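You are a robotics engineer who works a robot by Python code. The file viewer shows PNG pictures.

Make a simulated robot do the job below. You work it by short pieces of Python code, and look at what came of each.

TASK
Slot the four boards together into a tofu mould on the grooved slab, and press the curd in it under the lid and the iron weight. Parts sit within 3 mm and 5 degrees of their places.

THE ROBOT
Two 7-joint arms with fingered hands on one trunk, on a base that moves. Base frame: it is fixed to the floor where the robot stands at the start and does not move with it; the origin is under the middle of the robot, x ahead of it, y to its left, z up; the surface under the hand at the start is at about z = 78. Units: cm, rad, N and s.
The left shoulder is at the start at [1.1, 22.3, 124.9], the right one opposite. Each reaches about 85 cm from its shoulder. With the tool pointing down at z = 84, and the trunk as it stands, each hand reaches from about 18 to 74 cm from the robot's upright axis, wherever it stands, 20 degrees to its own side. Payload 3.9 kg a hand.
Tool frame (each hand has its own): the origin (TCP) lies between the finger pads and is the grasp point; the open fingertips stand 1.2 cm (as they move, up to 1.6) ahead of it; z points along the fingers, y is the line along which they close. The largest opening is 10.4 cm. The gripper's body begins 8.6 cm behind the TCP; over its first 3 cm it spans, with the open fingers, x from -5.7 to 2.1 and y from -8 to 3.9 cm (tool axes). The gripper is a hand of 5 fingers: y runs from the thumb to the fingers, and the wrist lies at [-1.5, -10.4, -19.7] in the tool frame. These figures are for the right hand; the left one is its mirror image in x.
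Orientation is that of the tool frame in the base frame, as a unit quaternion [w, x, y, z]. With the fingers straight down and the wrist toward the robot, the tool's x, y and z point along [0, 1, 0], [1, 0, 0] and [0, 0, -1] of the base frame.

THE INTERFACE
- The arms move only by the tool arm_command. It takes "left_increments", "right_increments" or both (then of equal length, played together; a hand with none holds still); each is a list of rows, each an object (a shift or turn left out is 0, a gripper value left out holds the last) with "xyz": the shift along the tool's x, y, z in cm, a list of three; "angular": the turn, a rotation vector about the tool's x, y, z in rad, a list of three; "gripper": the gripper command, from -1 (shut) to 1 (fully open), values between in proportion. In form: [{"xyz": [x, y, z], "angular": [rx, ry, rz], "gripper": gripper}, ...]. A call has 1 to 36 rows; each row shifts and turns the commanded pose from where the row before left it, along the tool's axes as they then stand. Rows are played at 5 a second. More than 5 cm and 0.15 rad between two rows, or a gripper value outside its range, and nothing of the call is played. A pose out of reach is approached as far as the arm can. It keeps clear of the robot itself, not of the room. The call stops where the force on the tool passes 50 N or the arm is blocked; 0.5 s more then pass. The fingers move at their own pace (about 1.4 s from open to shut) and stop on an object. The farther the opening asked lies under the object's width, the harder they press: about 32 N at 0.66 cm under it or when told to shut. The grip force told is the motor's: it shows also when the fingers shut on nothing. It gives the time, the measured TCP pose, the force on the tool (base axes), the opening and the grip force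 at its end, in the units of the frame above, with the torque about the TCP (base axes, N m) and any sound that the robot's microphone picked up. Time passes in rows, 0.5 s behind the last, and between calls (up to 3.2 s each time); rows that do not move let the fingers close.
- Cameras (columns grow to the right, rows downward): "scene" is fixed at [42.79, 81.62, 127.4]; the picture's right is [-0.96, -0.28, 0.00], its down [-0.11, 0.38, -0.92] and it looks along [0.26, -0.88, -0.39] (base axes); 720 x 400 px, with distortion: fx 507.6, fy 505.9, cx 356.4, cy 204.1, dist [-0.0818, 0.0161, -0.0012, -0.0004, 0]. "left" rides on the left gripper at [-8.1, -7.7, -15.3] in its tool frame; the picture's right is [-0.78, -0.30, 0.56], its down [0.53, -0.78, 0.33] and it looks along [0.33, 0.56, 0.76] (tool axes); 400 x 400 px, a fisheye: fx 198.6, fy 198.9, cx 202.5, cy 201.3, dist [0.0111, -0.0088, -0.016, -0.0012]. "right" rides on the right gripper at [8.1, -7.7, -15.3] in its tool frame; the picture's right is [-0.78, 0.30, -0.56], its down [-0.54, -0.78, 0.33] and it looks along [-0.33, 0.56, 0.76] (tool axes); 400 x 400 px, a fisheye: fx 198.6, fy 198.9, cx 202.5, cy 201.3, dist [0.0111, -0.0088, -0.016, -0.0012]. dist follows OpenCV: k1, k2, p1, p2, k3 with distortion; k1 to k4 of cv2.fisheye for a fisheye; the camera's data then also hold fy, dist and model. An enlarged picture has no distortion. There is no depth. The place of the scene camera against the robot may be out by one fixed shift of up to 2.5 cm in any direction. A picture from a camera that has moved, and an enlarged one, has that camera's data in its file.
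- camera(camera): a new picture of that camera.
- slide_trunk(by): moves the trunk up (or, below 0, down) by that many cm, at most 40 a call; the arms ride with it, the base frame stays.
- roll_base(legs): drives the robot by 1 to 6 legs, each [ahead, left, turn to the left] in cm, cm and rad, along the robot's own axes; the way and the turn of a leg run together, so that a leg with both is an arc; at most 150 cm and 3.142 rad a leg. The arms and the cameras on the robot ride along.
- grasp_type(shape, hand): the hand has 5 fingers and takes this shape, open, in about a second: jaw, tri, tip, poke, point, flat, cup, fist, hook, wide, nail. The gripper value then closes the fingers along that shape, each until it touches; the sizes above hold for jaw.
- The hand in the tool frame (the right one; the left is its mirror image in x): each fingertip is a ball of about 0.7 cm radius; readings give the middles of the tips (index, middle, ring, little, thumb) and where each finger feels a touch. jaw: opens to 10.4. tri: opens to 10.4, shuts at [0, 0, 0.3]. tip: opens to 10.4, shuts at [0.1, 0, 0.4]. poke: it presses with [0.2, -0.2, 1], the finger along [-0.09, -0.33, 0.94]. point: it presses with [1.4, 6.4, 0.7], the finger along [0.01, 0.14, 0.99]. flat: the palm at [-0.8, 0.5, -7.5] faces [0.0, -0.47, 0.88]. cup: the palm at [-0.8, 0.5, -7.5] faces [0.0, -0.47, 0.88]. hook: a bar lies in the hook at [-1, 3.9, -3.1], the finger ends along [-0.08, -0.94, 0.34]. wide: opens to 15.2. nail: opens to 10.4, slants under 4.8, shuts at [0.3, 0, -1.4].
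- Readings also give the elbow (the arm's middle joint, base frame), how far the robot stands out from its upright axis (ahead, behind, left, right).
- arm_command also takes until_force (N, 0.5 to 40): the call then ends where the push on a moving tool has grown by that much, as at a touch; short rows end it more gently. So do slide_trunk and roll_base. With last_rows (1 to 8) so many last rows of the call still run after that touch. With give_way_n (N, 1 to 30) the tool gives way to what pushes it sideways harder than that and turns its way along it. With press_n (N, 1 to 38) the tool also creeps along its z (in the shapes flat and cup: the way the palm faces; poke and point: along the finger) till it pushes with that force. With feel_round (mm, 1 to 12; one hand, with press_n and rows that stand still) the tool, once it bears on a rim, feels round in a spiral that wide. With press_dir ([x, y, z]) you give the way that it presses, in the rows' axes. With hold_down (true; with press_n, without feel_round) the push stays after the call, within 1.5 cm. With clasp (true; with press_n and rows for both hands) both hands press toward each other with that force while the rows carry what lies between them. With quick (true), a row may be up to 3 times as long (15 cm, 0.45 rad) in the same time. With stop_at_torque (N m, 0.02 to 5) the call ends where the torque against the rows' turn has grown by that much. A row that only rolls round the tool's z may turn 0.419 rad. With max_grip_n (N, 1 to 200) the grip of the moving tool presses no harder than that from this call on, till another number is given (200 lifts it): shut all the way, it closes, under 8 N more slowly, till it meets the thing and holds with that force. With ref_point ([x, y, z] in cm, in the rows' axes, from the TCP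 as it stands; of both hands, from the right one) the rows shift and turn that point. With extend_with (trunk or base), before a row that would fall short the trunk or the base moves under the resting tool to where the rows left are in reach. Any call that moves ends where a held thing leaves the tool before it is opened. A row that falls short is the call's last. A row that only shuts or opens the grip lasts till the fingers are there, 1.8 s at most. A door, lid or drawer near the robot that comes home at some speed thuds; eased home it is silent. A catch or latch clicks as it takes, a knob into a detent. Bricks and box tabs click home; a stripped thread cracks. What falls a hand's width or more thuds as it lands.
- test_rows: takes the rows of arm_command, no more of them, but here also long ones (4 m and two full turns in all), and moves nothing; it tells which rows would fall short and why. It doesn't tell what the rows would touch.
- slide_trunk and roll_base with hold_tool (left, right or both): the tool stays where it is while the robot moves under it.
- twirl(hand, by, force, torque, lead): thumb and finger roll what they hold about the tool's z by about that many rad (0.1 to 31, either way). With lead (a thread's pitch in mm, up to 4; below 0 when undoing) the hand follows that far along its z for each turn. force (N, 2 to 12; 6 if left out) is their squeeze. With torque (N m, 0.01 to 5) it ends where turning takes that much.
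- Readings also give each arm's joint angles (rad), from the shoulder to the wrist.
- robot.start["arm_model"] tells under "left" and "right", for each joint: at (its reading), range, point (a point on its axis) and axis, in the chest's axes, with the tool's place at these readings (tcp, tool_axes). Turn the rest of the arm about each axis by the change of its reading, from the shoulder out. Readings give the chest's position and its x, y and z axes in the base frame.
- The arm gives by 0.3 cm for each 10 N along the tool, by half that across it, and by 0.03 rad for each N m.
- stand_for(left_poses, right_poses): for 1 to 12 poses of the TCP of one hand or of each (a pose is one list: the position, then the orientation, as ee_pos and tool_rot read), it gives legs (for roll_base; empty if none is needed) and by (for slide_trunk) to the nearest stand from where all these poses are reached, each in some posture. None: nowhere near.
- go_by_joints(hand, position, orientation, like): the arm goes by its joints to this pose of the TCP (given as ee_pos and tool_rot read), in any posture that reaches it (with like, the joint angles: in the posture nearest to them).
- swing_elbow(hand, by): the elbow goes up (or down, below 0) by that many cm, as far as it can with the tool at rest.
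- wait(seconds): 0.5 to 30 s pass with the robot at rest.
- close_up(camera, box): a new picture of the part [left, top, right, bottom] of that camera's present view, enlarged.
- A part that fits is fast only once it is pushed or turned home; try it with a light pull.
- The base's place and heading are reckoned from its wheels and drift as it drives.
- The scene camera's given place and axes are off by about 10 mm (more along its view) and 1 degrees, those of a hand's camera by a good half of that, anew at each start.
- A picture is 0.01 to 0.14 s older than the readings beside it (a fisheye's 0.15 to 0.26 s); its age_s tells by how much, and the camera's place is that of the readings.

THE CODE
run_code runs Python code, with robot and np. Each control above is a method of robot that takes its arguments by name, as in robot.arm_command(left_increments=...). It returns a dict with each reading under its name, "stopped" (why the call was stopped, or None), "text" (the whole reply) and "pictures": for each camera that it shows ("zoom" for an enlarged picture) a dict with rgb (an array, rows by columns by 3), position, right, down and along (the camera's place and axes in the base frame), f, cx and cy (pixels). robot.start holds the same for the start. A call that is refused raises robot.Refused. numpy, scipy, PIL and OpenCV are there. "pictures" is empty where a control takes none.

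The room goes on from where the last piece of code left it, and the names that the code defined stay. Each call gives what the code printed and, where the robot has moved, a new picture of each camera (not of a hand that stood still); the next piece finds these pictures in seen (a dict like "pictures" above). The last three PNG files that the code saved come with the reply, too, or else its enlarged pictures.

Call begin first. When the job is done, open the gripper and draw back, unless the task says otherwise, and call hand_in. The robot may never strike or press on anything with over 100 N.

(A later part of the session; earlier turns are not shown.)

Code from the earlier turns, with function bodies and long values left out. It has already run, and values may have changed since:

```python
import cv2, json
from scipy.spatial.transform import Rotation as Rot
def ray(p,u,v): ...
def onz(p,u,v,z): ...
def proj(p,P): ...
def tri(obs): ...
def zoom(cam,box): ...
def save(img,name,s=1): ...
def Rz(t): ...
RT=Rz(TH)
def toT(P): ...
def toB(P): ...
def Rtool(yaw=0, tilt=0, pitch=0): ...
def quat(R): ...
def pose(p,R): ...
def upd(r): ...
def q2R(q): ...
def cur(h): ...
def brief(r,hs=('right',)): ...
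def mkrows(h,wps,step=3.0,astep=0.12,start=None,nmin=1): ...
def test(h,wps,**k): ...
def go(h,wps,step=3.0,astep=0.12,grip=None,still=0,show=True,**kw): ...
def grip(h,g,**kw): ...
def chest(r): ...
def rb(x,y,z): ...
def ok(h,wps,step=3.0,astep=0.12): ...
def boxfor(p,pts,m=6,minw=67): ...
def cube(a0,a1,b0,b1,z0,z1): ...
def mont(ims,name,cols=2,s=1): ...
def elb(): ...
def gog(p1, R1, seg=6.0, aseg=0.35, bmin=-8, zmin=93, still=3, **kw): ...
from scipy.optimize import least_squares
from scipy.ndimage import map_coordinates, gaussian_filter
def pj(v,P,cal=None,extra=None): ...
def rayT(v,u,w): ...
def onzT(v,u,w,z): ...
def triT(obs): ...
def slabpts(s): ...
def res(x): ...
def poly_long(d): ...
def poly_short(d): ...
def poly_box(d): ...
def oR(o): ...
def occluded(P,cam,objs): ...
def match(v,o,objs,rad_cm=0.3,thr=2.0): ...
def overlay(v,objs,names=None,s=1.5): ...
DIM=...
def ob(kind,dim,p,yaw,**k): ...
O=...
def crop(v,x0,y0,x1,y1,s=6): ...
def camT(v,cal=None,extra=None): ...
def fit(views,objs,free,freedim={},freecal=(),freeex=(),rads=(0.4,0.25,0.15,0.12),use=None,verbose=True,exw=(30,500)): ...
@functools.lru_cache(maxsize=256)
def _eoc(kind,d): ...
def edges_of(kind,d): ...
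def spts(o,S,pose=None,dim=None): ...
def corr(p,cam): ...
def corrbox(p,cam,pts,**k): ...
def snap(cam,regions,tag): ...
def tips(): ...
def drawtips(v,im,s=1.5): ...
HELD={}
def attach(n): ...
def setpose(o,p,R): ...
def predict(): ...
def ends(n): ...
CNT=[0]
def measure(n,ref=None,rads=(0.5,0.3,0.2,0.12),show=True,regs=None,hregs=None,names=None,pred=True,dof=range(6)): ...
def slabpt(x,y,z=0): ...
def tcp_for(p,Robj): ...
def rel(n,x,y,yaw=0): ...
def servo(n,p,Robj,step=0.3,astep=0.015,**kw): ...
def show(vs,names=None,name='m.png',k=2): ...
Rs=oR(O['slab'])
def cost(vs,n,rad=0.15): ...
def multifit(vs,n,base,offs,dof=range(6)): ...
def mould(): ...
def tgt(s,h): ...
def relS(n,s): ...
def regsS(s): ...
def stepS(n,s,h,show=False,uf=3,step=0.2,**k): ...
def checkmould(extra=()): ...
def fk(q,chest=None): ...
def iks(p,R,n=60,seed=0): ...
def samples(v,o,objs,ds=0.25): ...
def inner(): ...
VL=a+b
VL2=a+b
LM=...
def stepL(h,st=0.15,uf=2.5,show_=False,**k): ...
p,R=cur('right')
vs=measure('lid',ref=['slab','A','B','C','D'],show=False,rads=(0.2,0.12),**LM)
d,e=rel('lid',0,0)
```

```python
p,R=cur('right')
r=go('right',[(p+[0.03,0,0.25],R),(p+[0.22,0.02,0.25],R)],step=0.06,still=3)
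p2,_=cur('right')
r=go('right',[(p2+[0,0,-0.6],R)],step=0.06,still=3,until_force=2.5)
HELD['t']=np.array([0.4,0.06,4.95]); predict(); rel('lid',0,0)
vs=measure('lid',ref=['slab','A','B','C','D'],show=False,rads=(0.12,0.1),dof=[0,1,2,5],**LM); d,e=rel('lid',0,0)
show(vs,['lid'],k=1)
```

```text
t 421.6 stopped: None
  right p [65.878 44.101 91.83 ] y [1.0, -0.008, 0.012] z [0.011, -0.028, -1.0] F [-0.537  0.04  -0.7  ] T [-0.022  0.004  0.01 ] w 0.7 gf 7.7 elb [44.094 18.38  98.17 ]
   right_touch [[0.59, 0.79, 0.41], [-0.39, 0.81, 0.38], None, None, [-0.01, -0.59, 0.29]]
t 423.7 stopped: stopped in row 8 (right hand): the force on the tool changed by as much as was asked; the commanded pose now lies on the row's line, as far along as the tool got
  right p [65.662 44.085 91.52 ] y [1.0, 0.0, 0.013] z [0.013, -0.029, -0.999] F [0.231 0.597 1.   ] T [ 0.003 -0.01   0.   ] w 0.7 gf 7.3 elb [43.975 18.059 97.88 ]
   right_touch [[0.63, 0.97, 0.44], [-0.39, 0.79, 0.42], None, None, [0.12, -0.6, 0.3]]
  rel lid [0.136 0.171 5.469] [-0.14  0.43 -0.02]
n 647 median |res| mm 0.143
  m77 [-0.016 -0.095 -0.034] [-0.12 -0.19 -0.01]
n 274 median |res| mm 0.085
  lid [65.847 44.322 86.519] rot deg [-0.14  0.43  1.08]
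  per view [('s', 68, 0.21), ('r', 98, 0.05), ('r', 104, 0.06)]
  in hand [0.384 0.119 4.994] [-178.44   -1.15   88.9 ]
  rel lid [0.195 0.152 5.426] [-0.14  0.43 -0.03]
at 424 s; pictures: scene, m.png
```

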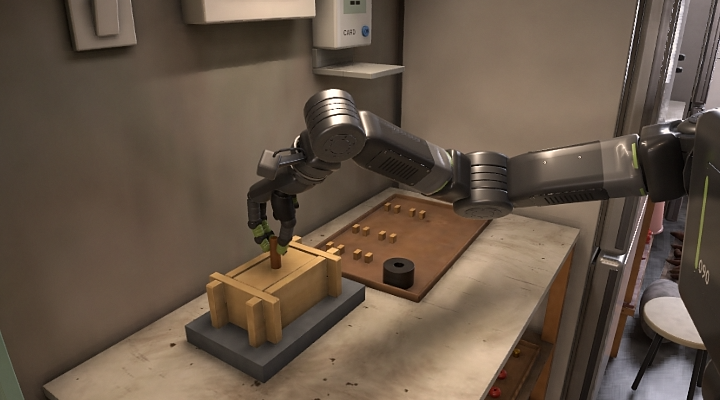

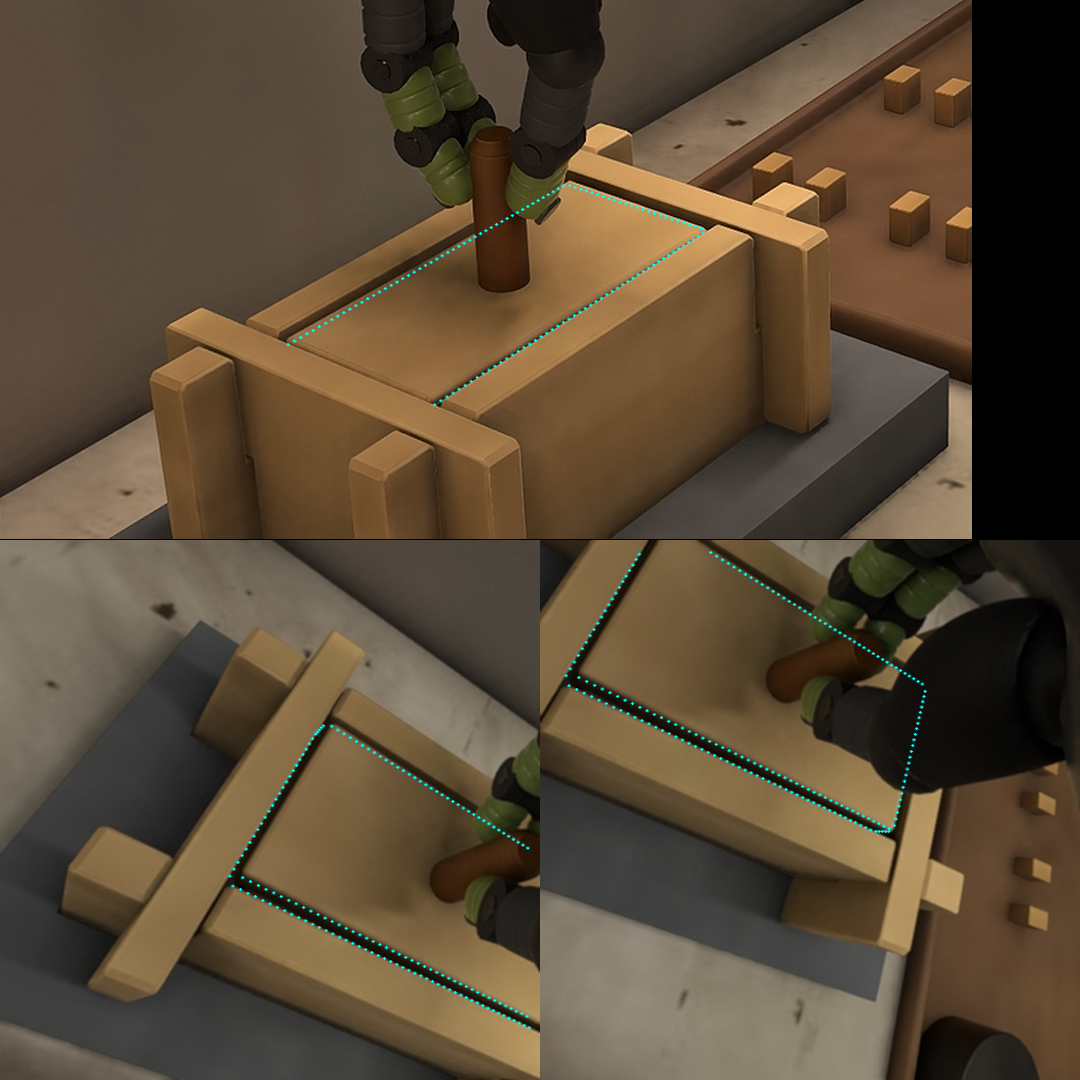

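```python
p,R=cur('right')
r=go('right',[(p+[-0.08,-0.05,0.0],R)],step=0.03,still=3)
r=grip('right',-0.6); r=grip('right',-0.3); HELD.clear()
p,R=cur('right')
r=go('right',[(p+[0,0,4.0],R)],step=0.7,still=2,until_force=3)
gog([69,35,96],Rtool(0,0,5))
CNT[0]+=1; tag='m%d'%CNT[0]
_,a=snap('scene',[[slabpt(x,y,z) for x in(-3,3) for y in(-3,3) for z in(6,12)],[slabpt(x,y,z) for x in(-7,7) for y in(-10,10) for z in(0,8)]],tag)
_,b=snap('right',[[slabpt(x,y,z) for x in(-2,2) for y in(-2,2) for z in(6.6,11.6)],[slabpt(x,y,z) for x in(-5,5) for y in(0,-8.5) for z in(5,7)],[slabpt(x,y,z) for x in(-4,4) for y in(3,8) for z in(6,7)]],tag)
fit(b,O,{},freeex=[tag],use=['slab','A','C','D'],rads=(0.3,0.2,0.12),exw=(15,300)); VP=a+b
show(VP,[])
```

```text
t 425.1 stopped: None
  right p [65.65  43.924 91.62 ] y [1.0, -0.001, 0.012] z [0.011, -0.028, -1.0] F [1.054 0.647 0.3  ] T [ 0.032  0.031 -0.02 ] w 0.69 gf 7.0 elb [44.056 17.969 97.7  ]
   right_touch [[0.61, 0.87, 0.39], [-0.39, 0.79, 0.33], None, None, [0.07, -0.55, 0.36]]
t 427.0 stopped: None
  right p [65.538 44.046 91.45 ] y [1.0, -0.001, 0.012] z [0.011, -0.028, -1.0] F [ 0.883 -0.141  0.   ] T [-0.013 -0.025  0.02 ] w 1.95 gf 0.1 elb [44.152 18.063 97.83 ]
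t 428.2 stopped: None
  right p [65.541 44.037 91.45 ] y [1.0, -0.001, 0.012] z [0.011, -0.028, -1.0] F [ 0.055 -0.507  0.5  ] T [0.001 0.032 0.04 ] w 3.36 gf 0.0 elb [44.152 18.063 97.83 ]
t 430.4 stopped: None
  right p [65.52  43.904 95.43 ] y [1.0, 0.0, 0.013] z [0.013, -0.029, -0.999] F [ 0.236  0.913 -0.5  ] T [0.026 0.019 0.02 ] w 3.36 gf 0.0 elb [44.476 18.563 99.85 ]
t 432.3 stopped: None
  right p [68.864 34.83  95.94 ] y [0.996, -0.004, -0.089] z [-0.089, 0.001, -0.996] F [-0.01  -0.632  0.1  ] T [0.007 0.013 0.01 ] w 3.36 gf 0.1 elb [ 44.889  13.199 100.03 ]
n 559 median |res| mm 0.094
  m78 [-0.075  0.207 -0.027] [-0.4   0.07  0.07]
at 432 s; pictures: scene, right, m.png
```

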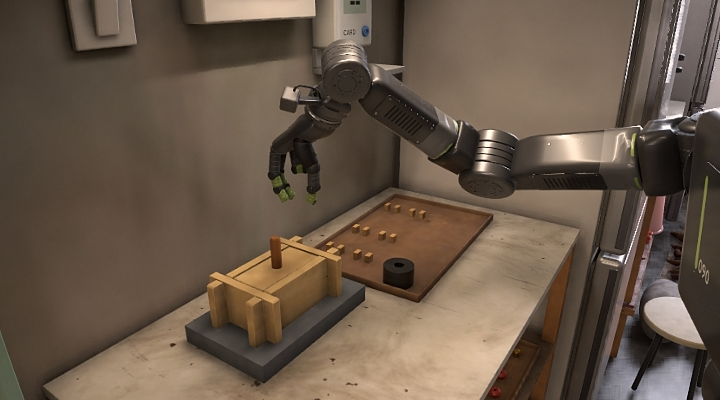

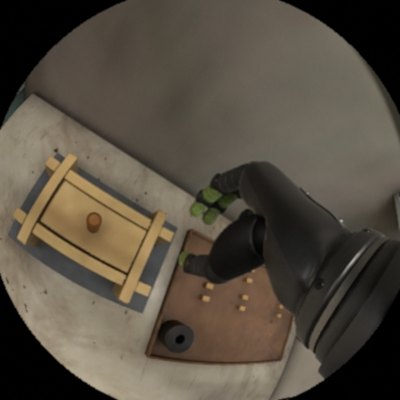

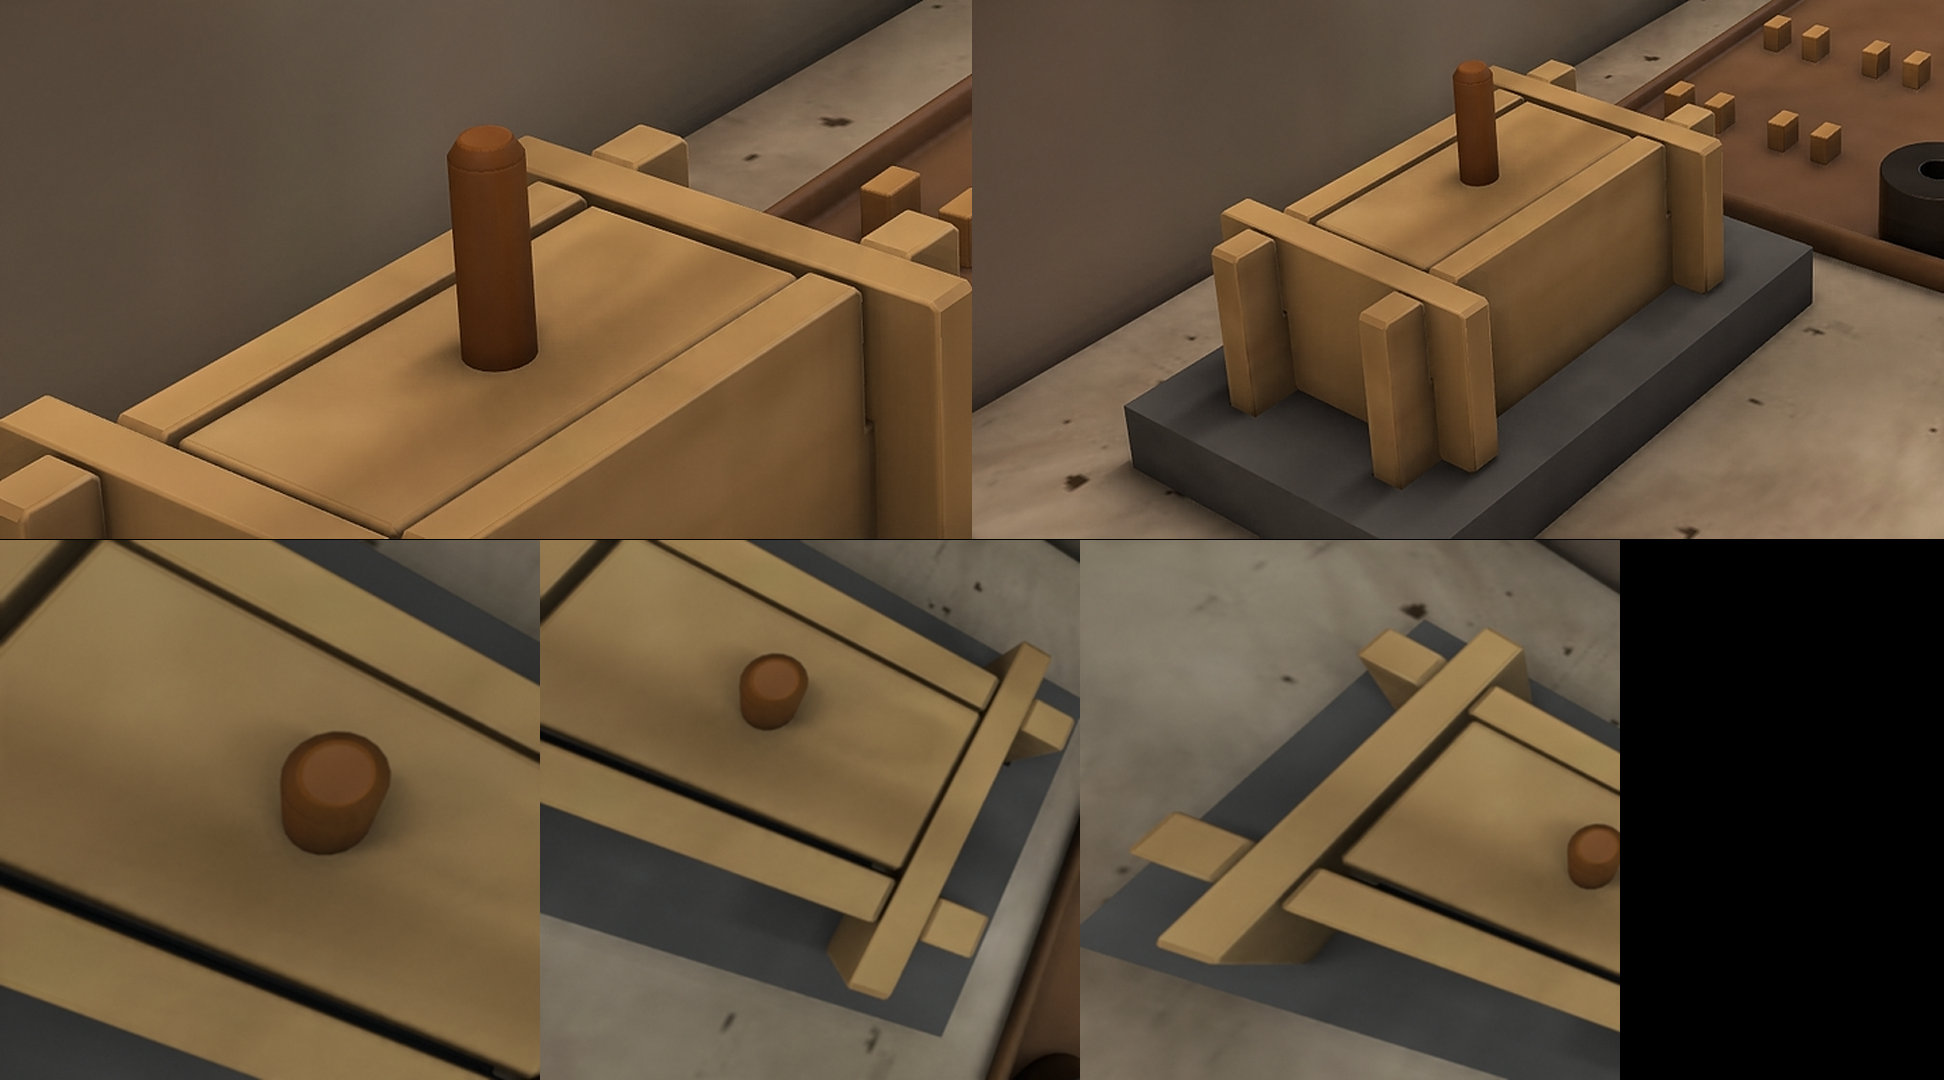

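```python
def circ(c,r,th,n=None):
    u=np.array([1.,0,0]); w=np.array([0,1.,0])
    if n is not None: u=np.cross(w,n); u/=np.linalg.norm(u); w=np.cross(n,u)
    return c+r*(np.cos(th)[:,None]*u+np.sin(th)[:,None]*w)
def fitrings(vs,c,radii,rads=(0.4,0.25,0.15,0.1),freer=False,tilt=False,n0=(0,0),skip=None):
    x=np.r_[c,n0,radii].astype(float); th=np.linspace(0,2*np.pi,72,endpoint=False)
    def nrm(x): n=np.array([x[3],x[4],1.]); return n/np.linalg.norm(n)
    for rad_cm in rads:
        M=[]
        for v in vs:
            if 'sm' not in v: v['sm']=gaussian_filter(v['rgb'].astype(float),(0.8,0.8,0))
            for k in range(len(radii)):
                P=circ(x[:3],x[5+k],th,nrm(x)); uv=pj(v,P); t=pj(v,circ(x[:3],x[5+k],th+0.01,nrm(x)))-uv; t/=np.linalg.norm(t,axis=1)[:,None]; n=np.stack([-t[:,1],t[:,0]],1)
                oo,Rc=camT(v); sc=v['f']/np.median((P-oo)@Rc[:,2]); rad=max(2.5,rad_cm*sc); ss=np.arange(-rad-1,rad+1.01,0.5)
                XY=uv[:,None]+n[:,None]*ss[None,:,None]
                prof=np.stack([map_coordinates(v['sm'][...,ch],[XY[...,1],XY[...,0]],order=1,mode='nearest') for ch in range(3)],-1)
                g=np.linalg.norm(prof[:,2:]-prof[:,:-2],axis=-1); s2=ss[1:-1]; j=(g*np.exp(-0.5*(s2/rad)**2)).argmax(1); b=g[np.arange(len(j)),j]
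                H,W=v['rgb'].shape[:2]; good=(j>0)&(j<len(s2)-1)&(b>2)&(uv[:,0]>5)&(uv[:,0]<W-5)&(uv[:,1]>5)&(uv[:,1]<H-5)
                good&=~((prof[...,1]>prof[...,0]+3)&(prof[...,1]>prof[...,2]*1.35)).any(1)
                M.append((v,k,th[good],(uv+n*s2[j][:,None])[good],n[good],sc))
        x0=x.copy(); W=np.r_[1,1,1,[10 if tilt else 1e4]*2,[1 if freer else 1e4]*len(radii)]
        def f(x):
            o=np.concatenate([((pj(v,circ(x[:3],x[5+k],t_,nrm(x)))-q)*n).sum(1)/sc/0.03 for v,k,t_,q,n,sc in M if len(t_)])
            return np.r_[np.sign(o)*np.sqrt(np.log1p(o**2)),(x-x0)*W]
        x=least_squares(f,x,x_scale='jac',max_nfev=20).x
    print('  ring',x[:3],'tilt',np.degrees(x[3:5]).round(1),'r',x[5:],'n',[len(m[2]) for m in M],'med',round(np.median(abs(f(x)))*0.3,2))
    return x
def drawrings(v,x,s=1.35,extra=()):
    im=cv2.resize(v['rgb'].astype(np.uint8),None,fx=s,fy=s,interpolation=cv2.INTER_CUBIC); th=np.linspace(0,2*np.pi,48,endpoint=False); n=np.array([x[3],x[4],1.]); n/=np.linalg.norm(n)
    for c,r_,col in [(x[:3],r_,(0,255,255)) for r_ in x[5:]]+list(extra):
        for u,w in (pj(v,circ(c,r_,th,n))+0.5)*s-0.5: cv2.circle(im,(int(u*8),int(w*8)),7,col,-1,cv2.LINE_AA,3)
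    return im
PEG,e=triT([(VP[0],485/1.35,140/1.35),(VP[2],337/1.35,234/1.35),(VP[3],235/1.35,140/1.35)]); print('peg top',PEG,e,(PEG-slabpt(0,0))@Rs)
print('peg base',(triT([(VP[0],499/1.35,350/1.35),(VP[2],326/1.35,274/1.35)])[0]-slabpt(0,0))@Rs,'peg dia',78/1.35/(VP[0]['f']/((PEG-camT(VP[0])[0])@camT(VP[0])[1][:,2])))
W0,e=triT([(VL[1],(1478-972)/1.35,222/1.35),(VL[3],(841-540)/1.35,(798-540)/1.35)]); print(W0,e)
xw=fitrings([VL[0],VL[1],VL[3],VL2[3]],W0,[2.6,0.88],freer=True)
mont([drawrings(v,xw,extra=[(xw[:3]*[1,1,0]+[0,0,78.8],xw[5],(255,0,255))])[:538] for v in (VL[1],VL[3])],'m.png',2)
```

```text
peg top [65.835 44.211 92.889] [0.063 0.038 0.026] [ 0.181  0.042 11.796]
peg base [0.16  0.05  6.939] peg dia 1.588380881404512
[55.787 24.045 82.307] [0.017 0.017]
  ring [55.84  24.01  82.278] tilt [-0.  0.] r [2.761 0.916] n [71, 72, 72, 72, 72, 68, 72, 72] med 0.13
at 432 s; pictures: m.png
```

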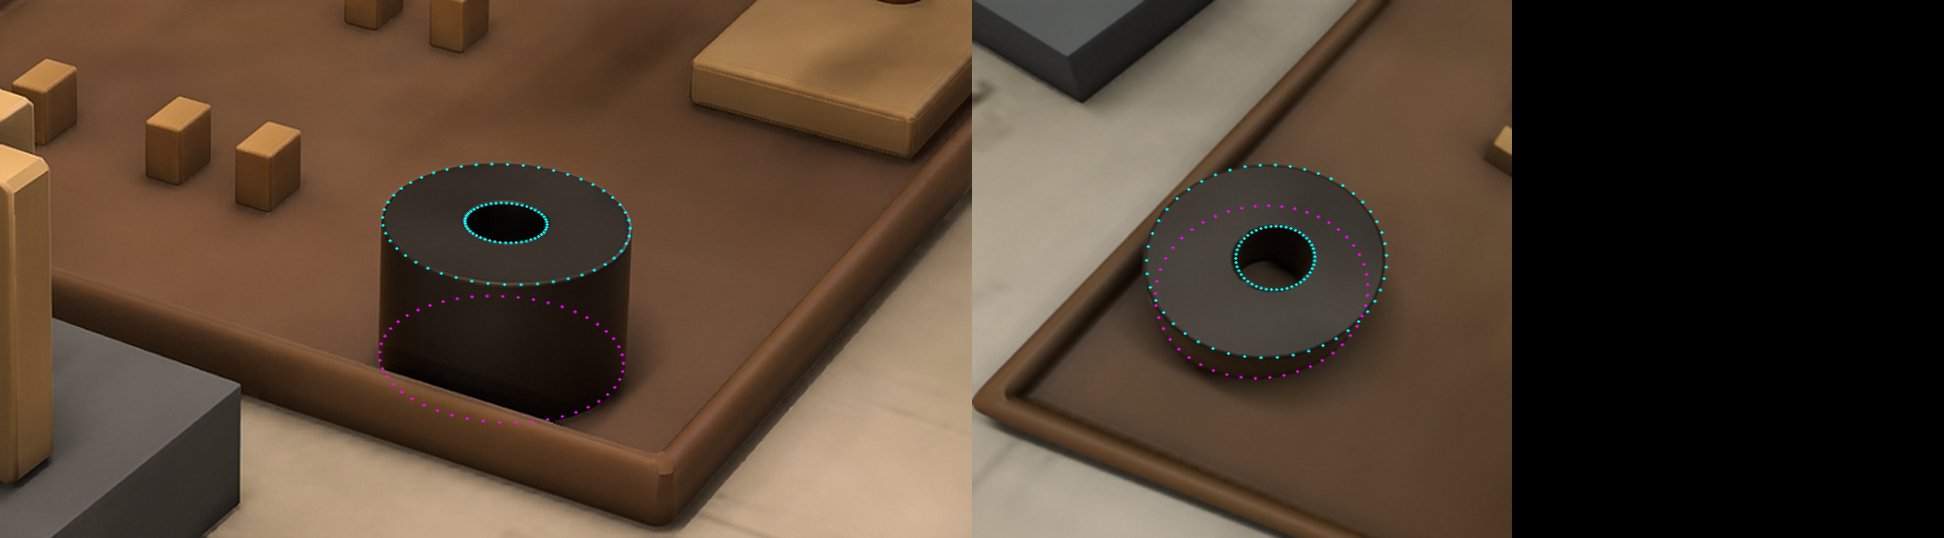

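```python
r=grip('right',0.38)
gog([62,26,93],Rtool(0),bmin=-11) and gog([xw[0],xw[1],86],Rtool(0),bmin=-11,zmin=91)
CNT[0]+=1; tag='m%d'%CNT[0]
_,a=snap('scene',[cube(52,60,20,28,78.5,85)],tag); _,b=snap('right',[cube(52,60,20,28,79,83)],tag)
xw2=fitrings(a+b,xw[:3],xw[5:])
mont([drawrings(v,xw2)[:538] for v in a+b],'m.png',2)
```

```text
t 433.7 stopped: None
  right p [68.861 34.839 95.94 ] y [0.996, -0.004, -0.089] z [-0.089, 0.001, -0.996] F [-0.693  0.201 -0.6  ] T [0.026 0.019 0.   ] w 7.35 gf 0.1 elb [ 44.889  13.199 100.03 ]
t 435.6 stopped: None
  right p [62.146 26.473 93.15 ] y [1.0, 0.002, -0.0] z [-0.0, 0.003, -1.0] F [0.161 0.156 0.6  ] T [-0.022  0.035 -0.02 ] w 7.35 gf 0.0 elb [40.507  2.454 95.6  ]
t 437.6 stopped: None
  right p [55.963 23.999 85.63 ] y [1.0, 0.002, -0.0] z [-0.0, 0.003, -1.0] F [ 0.06  -0.191 -0.4  ] T [-0.025  0.045 -0.03 ] w 7.35 gf 0.0 elb [35.116 -2.894 92.37 ]
  ring [55.808 24.148 82.361] tilt [-0.  0.] r [2.761 0.916] n [71, 72, 72, 72] med 0.16
at 438 s; pictures: scene, right, m.png
```

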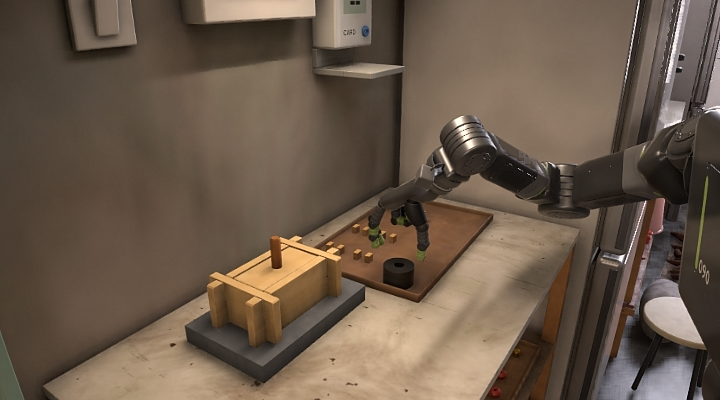

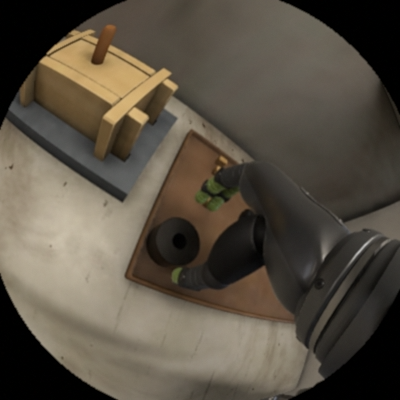

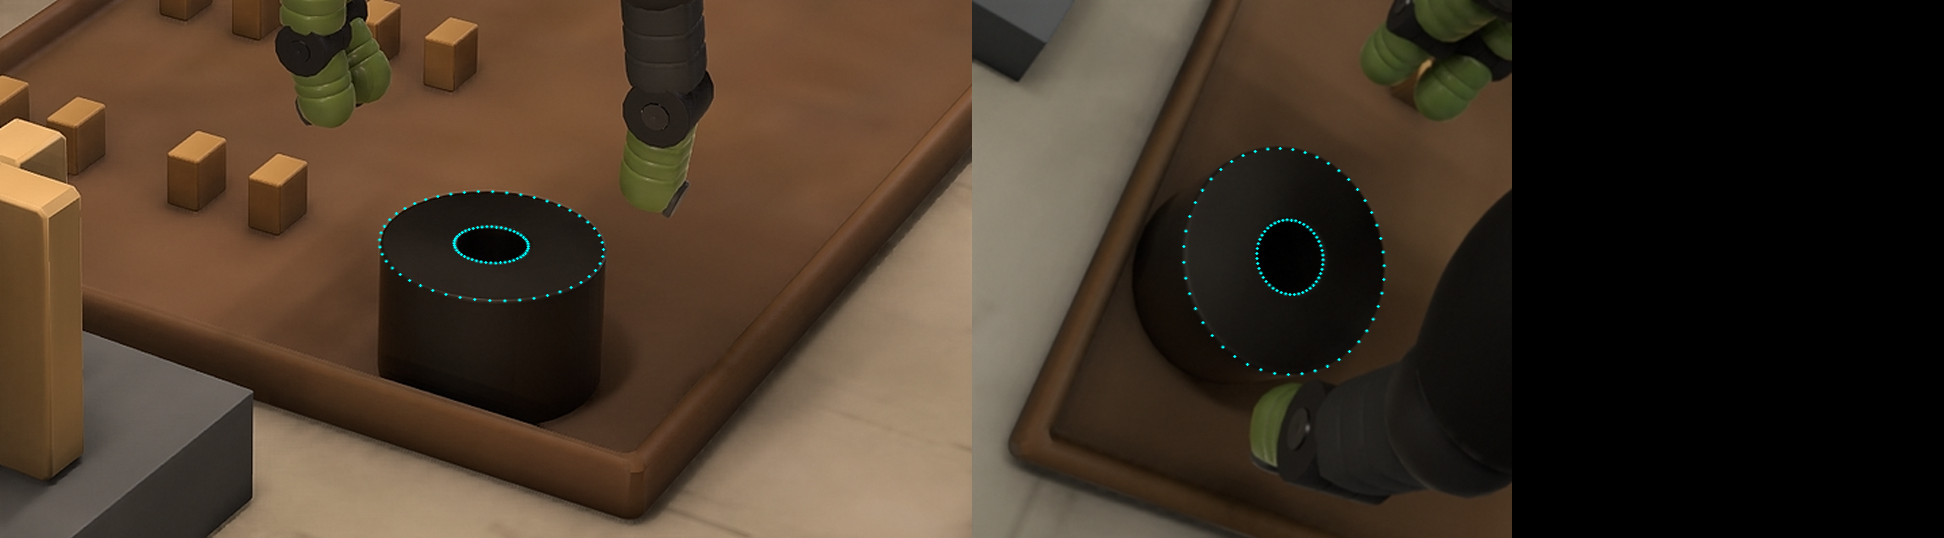

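```python
r=go('right',[([55.88,24.08,81.45],Rtool(0))],step=0.5,still=2,until_force=3)
assert not r['stopped']
r=grip('right',0.2); r=grip('right',-1,max_grip_n=15)
r=upd(robot.wait(seconds=0.6)); print(r['right_fingertips'])
p,R=cur('right'); WT=(RT.T@R).T@(xw2[:3]-p); print(WT)
r=go('right',[(p+[0,0,1.5],R)],step=0.2,still=5); print(r.get('right_mean force'))
def measW(ref=None,name='m.png',tilt=True,peg=False):
    global WT,WN
    CNT[0]+=1; tag='m%d'%CNT[0]; p,R=cur('right'); R=RT.T@R; c=p+R@WT; n=R@WN
    reg=cube(c[0]-3.5,c[0]+3.5,c[1]-3.5,c[1]+3.5,c[2]-6,c[2]+1)
    _,a=snap('scene',[reg],tag); hr=[cube(c[0]-3,c[0]+3,c[1]-3,c[1]+3,c[2]-3,c[2])]
    if ref: hr+=[[slabpt(x,y,z) for x in(-6,5) for y in(4,11) for z in(0,7)],[slabpt(x,y,z) for x in(-8,0) for y in(-11,0) for z in(0,7)]]
    _,b=snap('right',hr,tag)
    if ref: fit(b[1:],O,{},freeex=[tag],use=ref,rads=(0.3,0.2,0.12),exw=(15,300))
    x=fitrings(a+b[:1],c,xw[5:],tilt=tilt,n0=n[:2]/n[2]); n=np.array([x[3],x[4],1.]); n/=np.linalg.norm(n)
    WT=R.T@(x[:3]-p); WN=R.T@n; bot=x[:3]-3.5*n
    print('  in hand',WT,WN,' bottom-peg',bot-PEG,'top-peg',x[:3]-PEG)
    mont([drawrings(v,x,extra=[(bot,x[5],(255,0,255)),(PEG,0.5,(255,255,0))])[:538] for v in a+b[:1]],name,2)
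    return x,bot,n
WN=np.array([0,0,-1.])
x,bot,n=measW()
```

```text
t 440.0 stopped: None
  right p [55.724 23.861 81.57 ] y [1.0, 0.004, 0.002] z [0.002, -0.004, -1.0] F [-0.583 -0.813  0.6  ] T [-0.038  0.02  -0.04 ] w 7.35 gf 0.2 elb [33.939 -3.653 90.93 ]
t 441.2 stopped: None
  right p [55.731 23.873 81.58 ] y [1.0, 0.004, 0.002] z [0.002, -0.004, -1.0] F [-0.07  -0.442 -0.1  ] T [ 0.015 -0.048  0.01 ] w 6.24 gf 0.0 elb [33.939 -3.653 90.93 ]
t 442.9 stopped: None
  right p [55.768 23.854 81.55 ] y [1.0, 0.004, 0.002] z [0.002, -0.004, -1.0] F [ 1.827 -0.473  0.   ] T [ 0.066 -0.011 -0.01 ] w 4.81 gf 15.0 elb [33.939 -3.653 90.93 ]
   right_touch [[0.75, 2.81, 0.42], [-0.79, 2.69, 0.43], None, None, [0.16, -2.63, 0.25]]
[[0.91, 3.21, 0.4], [-0.78, 3.21, 0.45], [-2.5, -0.52, -6.47], [-3.69, -0.55, -6.94], [0.03, -3.13, 0.26]]
[ 0.291  0.043 -0.812]
t 446.2 stopped: None
  right p [55.726 23.82  83.03 ] y [1.0, -0.001, 0.001] z [0.001, -0.006, -1.0] F [ 0.09  -0.286 -5.9  ] T [0.001 0.032 0.02 ] w 4.75 gf 14.5 elb [34.548 -3.157 91.23 ]
   right_touch [[0.77, 2.7, 0.41], [-0.68, 2.64, 0.37], None, None, [0.18, -2.67, 0.25]]
[0.08, -0.12, -5.84]
  ring [55.931 23.964 83.616] tilt [-0.1  1.7] r [2.761 0.916] n [61, 72, 39, 72] med 0.16
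  in hand [ 0.141  0.205 -0.586] [ 0.024 -0.    -1.   ]  bottom-peg [ -9.9   -20.35  -12.771] top-peg [ -9.905 -20.247  -9.273]
at 446 s; pictures: scene, right, m.png
```

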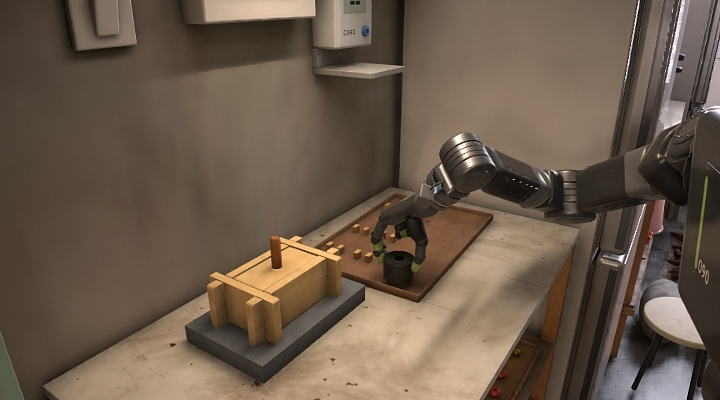

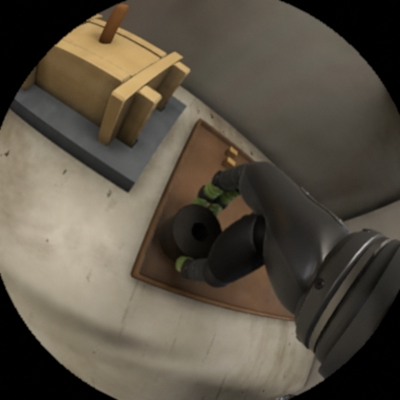

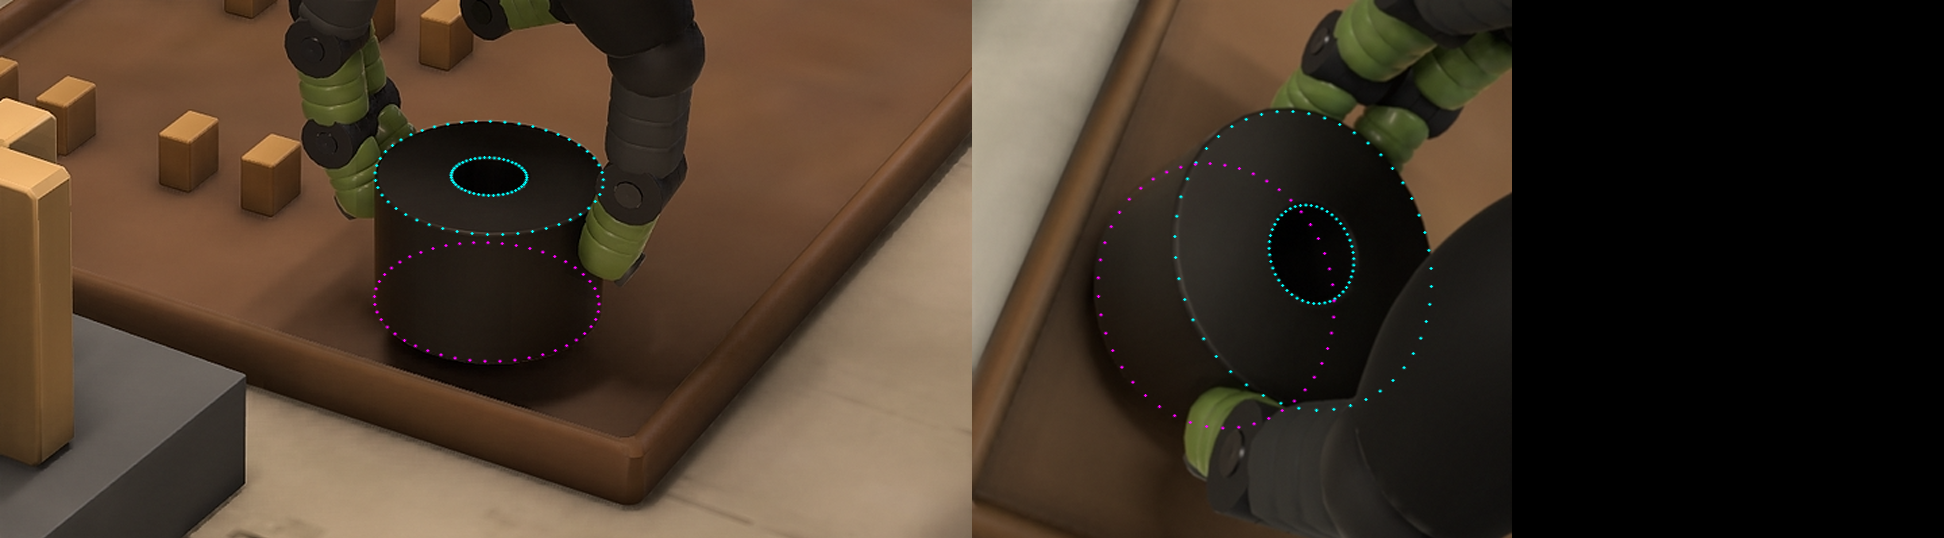

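```python
w0=WT.copy(); r=upd(robot.wait(seconds=3)); x,bot,n=measW(); print('creep',WT-w0)
assert abs(WT[2]-w0[2])<0.1
def tcpW(botpos,R): return np.array(botpos)+[0,0,3.5]-(RT.T@R)@WT
R=Rtool(0); pt=tcpW(PEG+[0,0,1.2],R); print(pt)
p,_=cur('right')
wl=[(p+[1,0,7],R),([61,30,96],R),([64,38,97.3],R),(pt,R)]
assert ok('right',wl)
for w in wl:
    r=go('right',[w],step=0.9,still=0 if w is not wl[-1] else 4)
    assert not r['stopped'] and elb()[1]>-12
x,bot,n=measW(ref=['slab','A','B','C','D'])
```

```text
ring [55.955 23.877 83.582] tilt [0.4 0.4] r [2.761 0.916] n [60, 72, 42, 72] med 0.15
  in hand [ 0.045  0.232 -0.562] [ 0.001  0.007 -1.   ]  bottom-peg [ -9.901 -20.359 -12.807] top-peg [ -9.88  -20.335  -9.307]
creep [-0.097  0.028  0.024]
[65.603 44.167 97.027]
t 451.3 stopped: None
  right p [56.794 24.093 90.02 ] y [1.0, 0.0, -0.006] z [-0.006, 0.002, -1.0] F [ 0.442 -0.07  -5.2  ] T [0.007 0.044 0.01 ] w 4.62 gf 14.8 elb [37.381 -1.467 93.54 ]
   right_touch [[0.71, 2.81, 0.36], [-0.78, 2.7, 0.45], None, None, [0.18, -2.57, 0.3]]
t 454.0 stopped: None
  right p [61.108 29.962 95.81 ] y [1.0, -0.001, 0.001] z [0.001, 0.002, -1.0] F [-0.638 -0.306 -5.7  ] T [-0.013  0.007 -0.02 ] w 4.62 gf 15.2 elb [ 43.018   2.869 100.8  ]
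   right_touch [[0.76, 2.68, 0.34], [-0.72, 2.74, 0.39], None, None, [0.03, -2.69, 0.32]]
t 457.1 stopped: None
  right p [63.881 37.862 97.52 ] y [1.0, 0.0, 0.002] z [0.002, -0.007, -1.0] F [-0.221  0.035 -5.4  ] T [ 0.016 -0.016  0.01 ] w 4.59 gf 14.9 elb [ 45.124  10.956 102.86 ]
   right_touch [[0.81, 2.68, 0.4], [-0.69, 2.69, 0.44], None, None, [0.07, -2.62, 0.33]]
t 459.6 stopped: None
  right p [65.717 44.344 96.93 ] y [1.0, -0.001, 0.001] z [0.001, 0.002, -1.0] F [-0.141 -0.883 -5.6  ] T [-0.012  0.038  0.02 ] w 4.6 gf 14.4 elb [ 45.646  16.814 103.59 ]
   right_touch [[0.8, 2.67, 0.43], [-0.72, 2.59, 0.34], None, None, [0.15, -2.67, 0.28]]
n 668 median |res| mm 0.131
  m82 [-0.081  0.013 -0.078] [-0.2  -0.13  0.02]
  ring [65.773 44.57  97.582] tilt [ 0.2 -0.4] r [2.761 0.916] n [64, 72, 45, 47] med 0.18
  in hand [ 0.227  0.056 -0.652] [-0.006  0.005 -1.   ]  bottom-peg [-0.075  0.383  1.194] top-peg [-0.063  0.358  4.693]
at 460 s; pictures: scene, right, m.png
```

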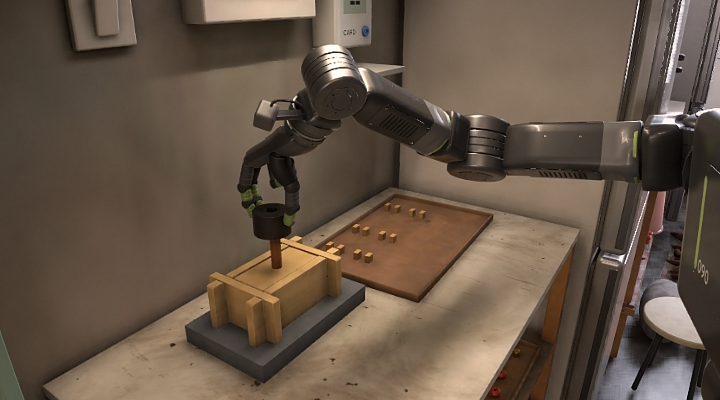

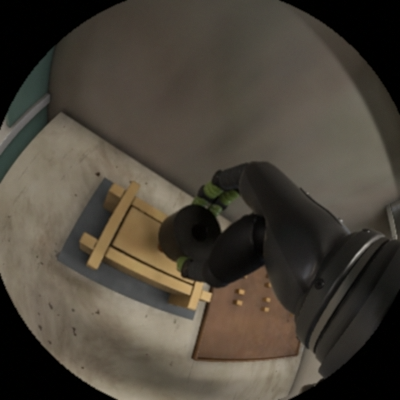

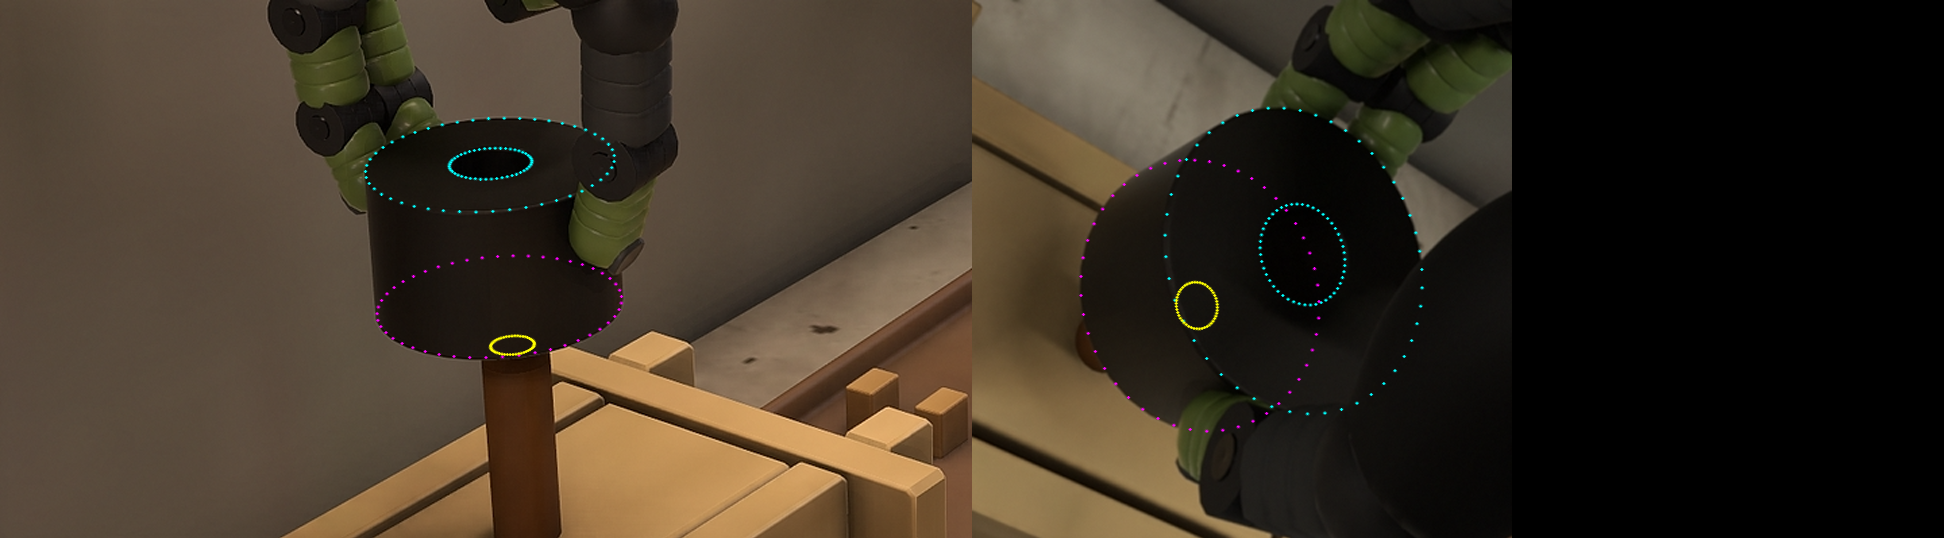

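```python
p,R=cur('right'); d=bot-PEG
r=go('right',[(p-[d[0],d[1]*0.85,d[2]-0.3],R)],step=0.12,still=3,until_force=3)
x,bot,n=measW(ref=['slab','A','B','C','D'])
```

```text
t 462.0 stopped: None
  right p [65.797 43.824 95.88 ] y [1.0, -0.001, 0.001] z [0.001, 0.002, -1.0] F [-0.156  0.161 -6.1  ] T [-0.013 -0.025  0.   ] w 4.55 gf 14.4 elb [ 45.43   16.337 103.12 ]
   right_touch [[0.88, 2.74, 0.45], [-0.71, 2.61, 0.44], None, None, [0.2, -2.75, 0.27]]
n 647 median |res| mm 0.11
  m83 [-0.1    0.169 -0.079] [-0.36 -0.19 -0.09]
  ring [65.756 44.267 96.712] tilt [0.6 0.9] r [2.761 0.916] n [65, 72, 41, 54] med 0.21
  in hand [ 0.444 -0.04  -0.831] [ 0.017  0.011 -1.   ]  bottom-peg [-0.114  0.001  0.324] top-peg [-0.079  0.055  3.823]
at 462 s; pictures: scene, right, m.png
```

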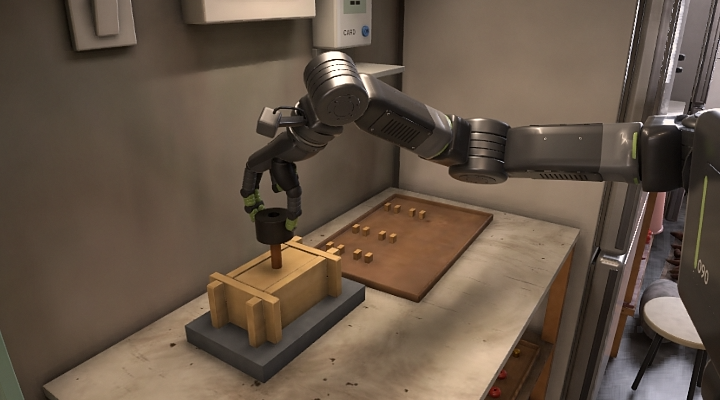

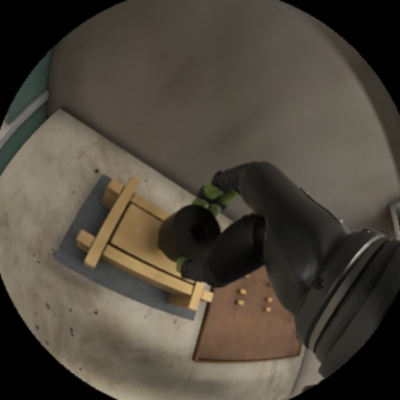

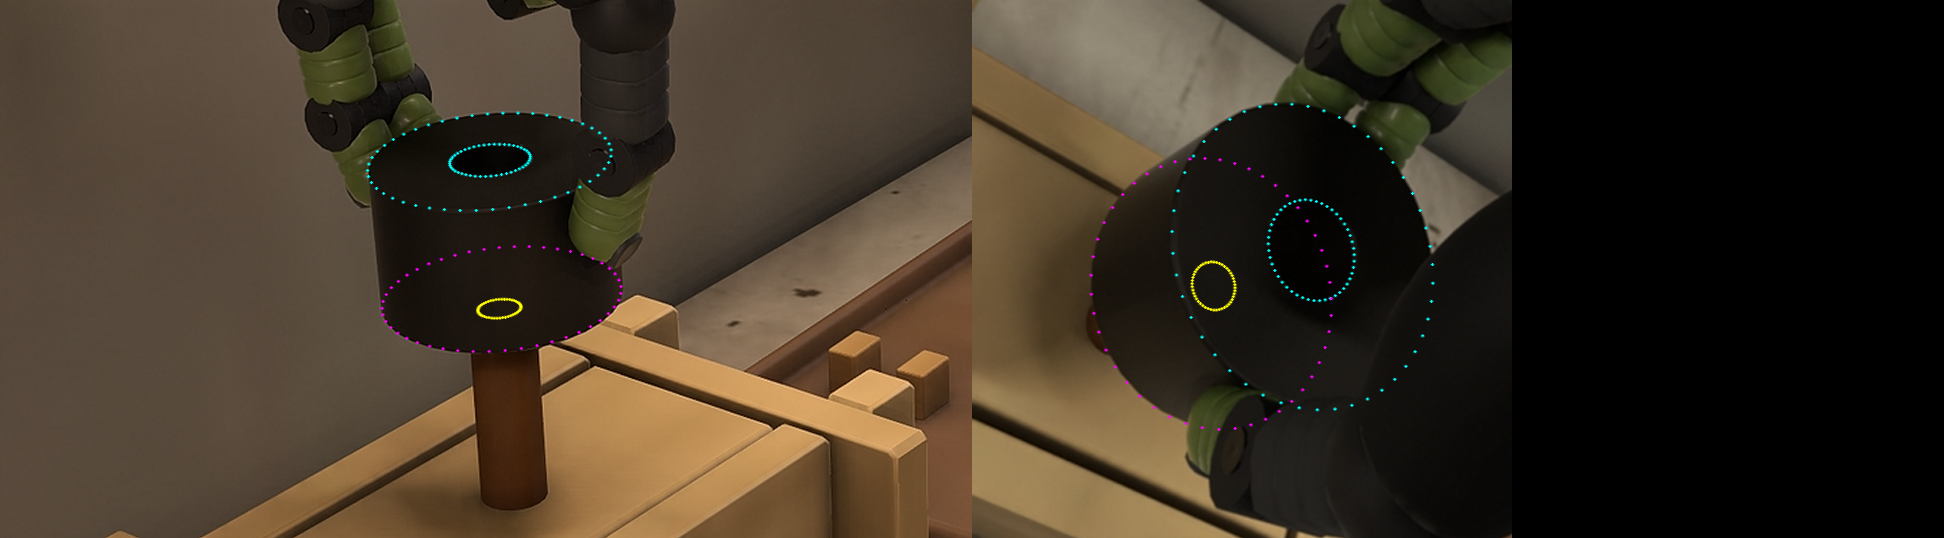

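```python
p,R=cur('right')
r=go('right',[(p+[0.03,0,-2.2],R)],step=0.1,still=3,until_force=3)
x,bot,n=measW(ref=['slab','A','B','C','D'])
if not r['stopped']:
    p,R=cur('right'); d=(x[:3]+bot)/2-slabpt(0.05,0.02)
    r=go('right',[(p+[-np.clip(d[0],-.1,.1),-np.clip(d[1],-.1,.1),-2.3],R)],step=0.12,still=3,until_force=3)
    x,bot,n=measW(ref=['slab','A','B','C','D']); print((bot-slabpt(0,0))@Rs)
```

```text
t 467.4 stopped: None
  right p [65.761 43.938 93.83 ] y [1.0, -0.001, 0.001] z [0.001, 0.002, -1.0] F [-0.417 -0.341 -5.1  ] T [ 0.013  0.025 -0.03 ] w 4.59 gf 15.2 elb [ 45.06   16.147 101.76 ]
   right_touch [[0.78, 2.73, 0.46], [-0.82, 2.62, 0.41], None, None, [0.15, -2.74, 0.28]]
n 686 median |res| mm 0.117
  m84 [-0.188  0.156 -0.149] [-0.42 -0.18  0.  ]
  ring [65.755 44.316 94.526] tilt [0.6 0.8] r [2.761 0.916] n [56, 72, 39, 51] med 0.2
  in hand [ 0.379 -0.006 -0.696] [ 0.016  0.012 -1.   ]  bottom-peg [-0.119  0.054 -1.862] top-peg [-0.08   0.105  1.638]
t 472.2 stopped: None
  right p [65.709 43.838 91.67 ] y [1.0, -0.001, 0.004] z [0.004, 0.002, -1.0] F [ 0.131  0.251 -6.4  ] T [ 0.035 -0.01  -0.04 ] w 4.51 gf 14.8 elb [ 44.988  15.443 100.51 ]
   right_touch [[0.83, 2.77, 0.44], [-0.66, 2.66, 0.45], None, None, [0.11, -2.74, 0.31]]
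n 677 median |res| mm 0.128
  m85 [-0.141  0.228  0.02 ] [-0.31 -0.17  0.05]
  ring [65.826 44.018 92.238] tilt [0.5 0.8] r [2.761 0.916] n [52, 62, 40, 64] med 0.21
  in hand [ 0.181  0.119 -0.567] [ 0.016  0.013 -1.   ]  bottom-peg [-0.042 -0.242 -4.15 ] top-peg [-0.009 -0.193 -0.65 ]
[ 0.135 -0.2    7.646]
at 472 s; pictures: scene, right, m.png
```

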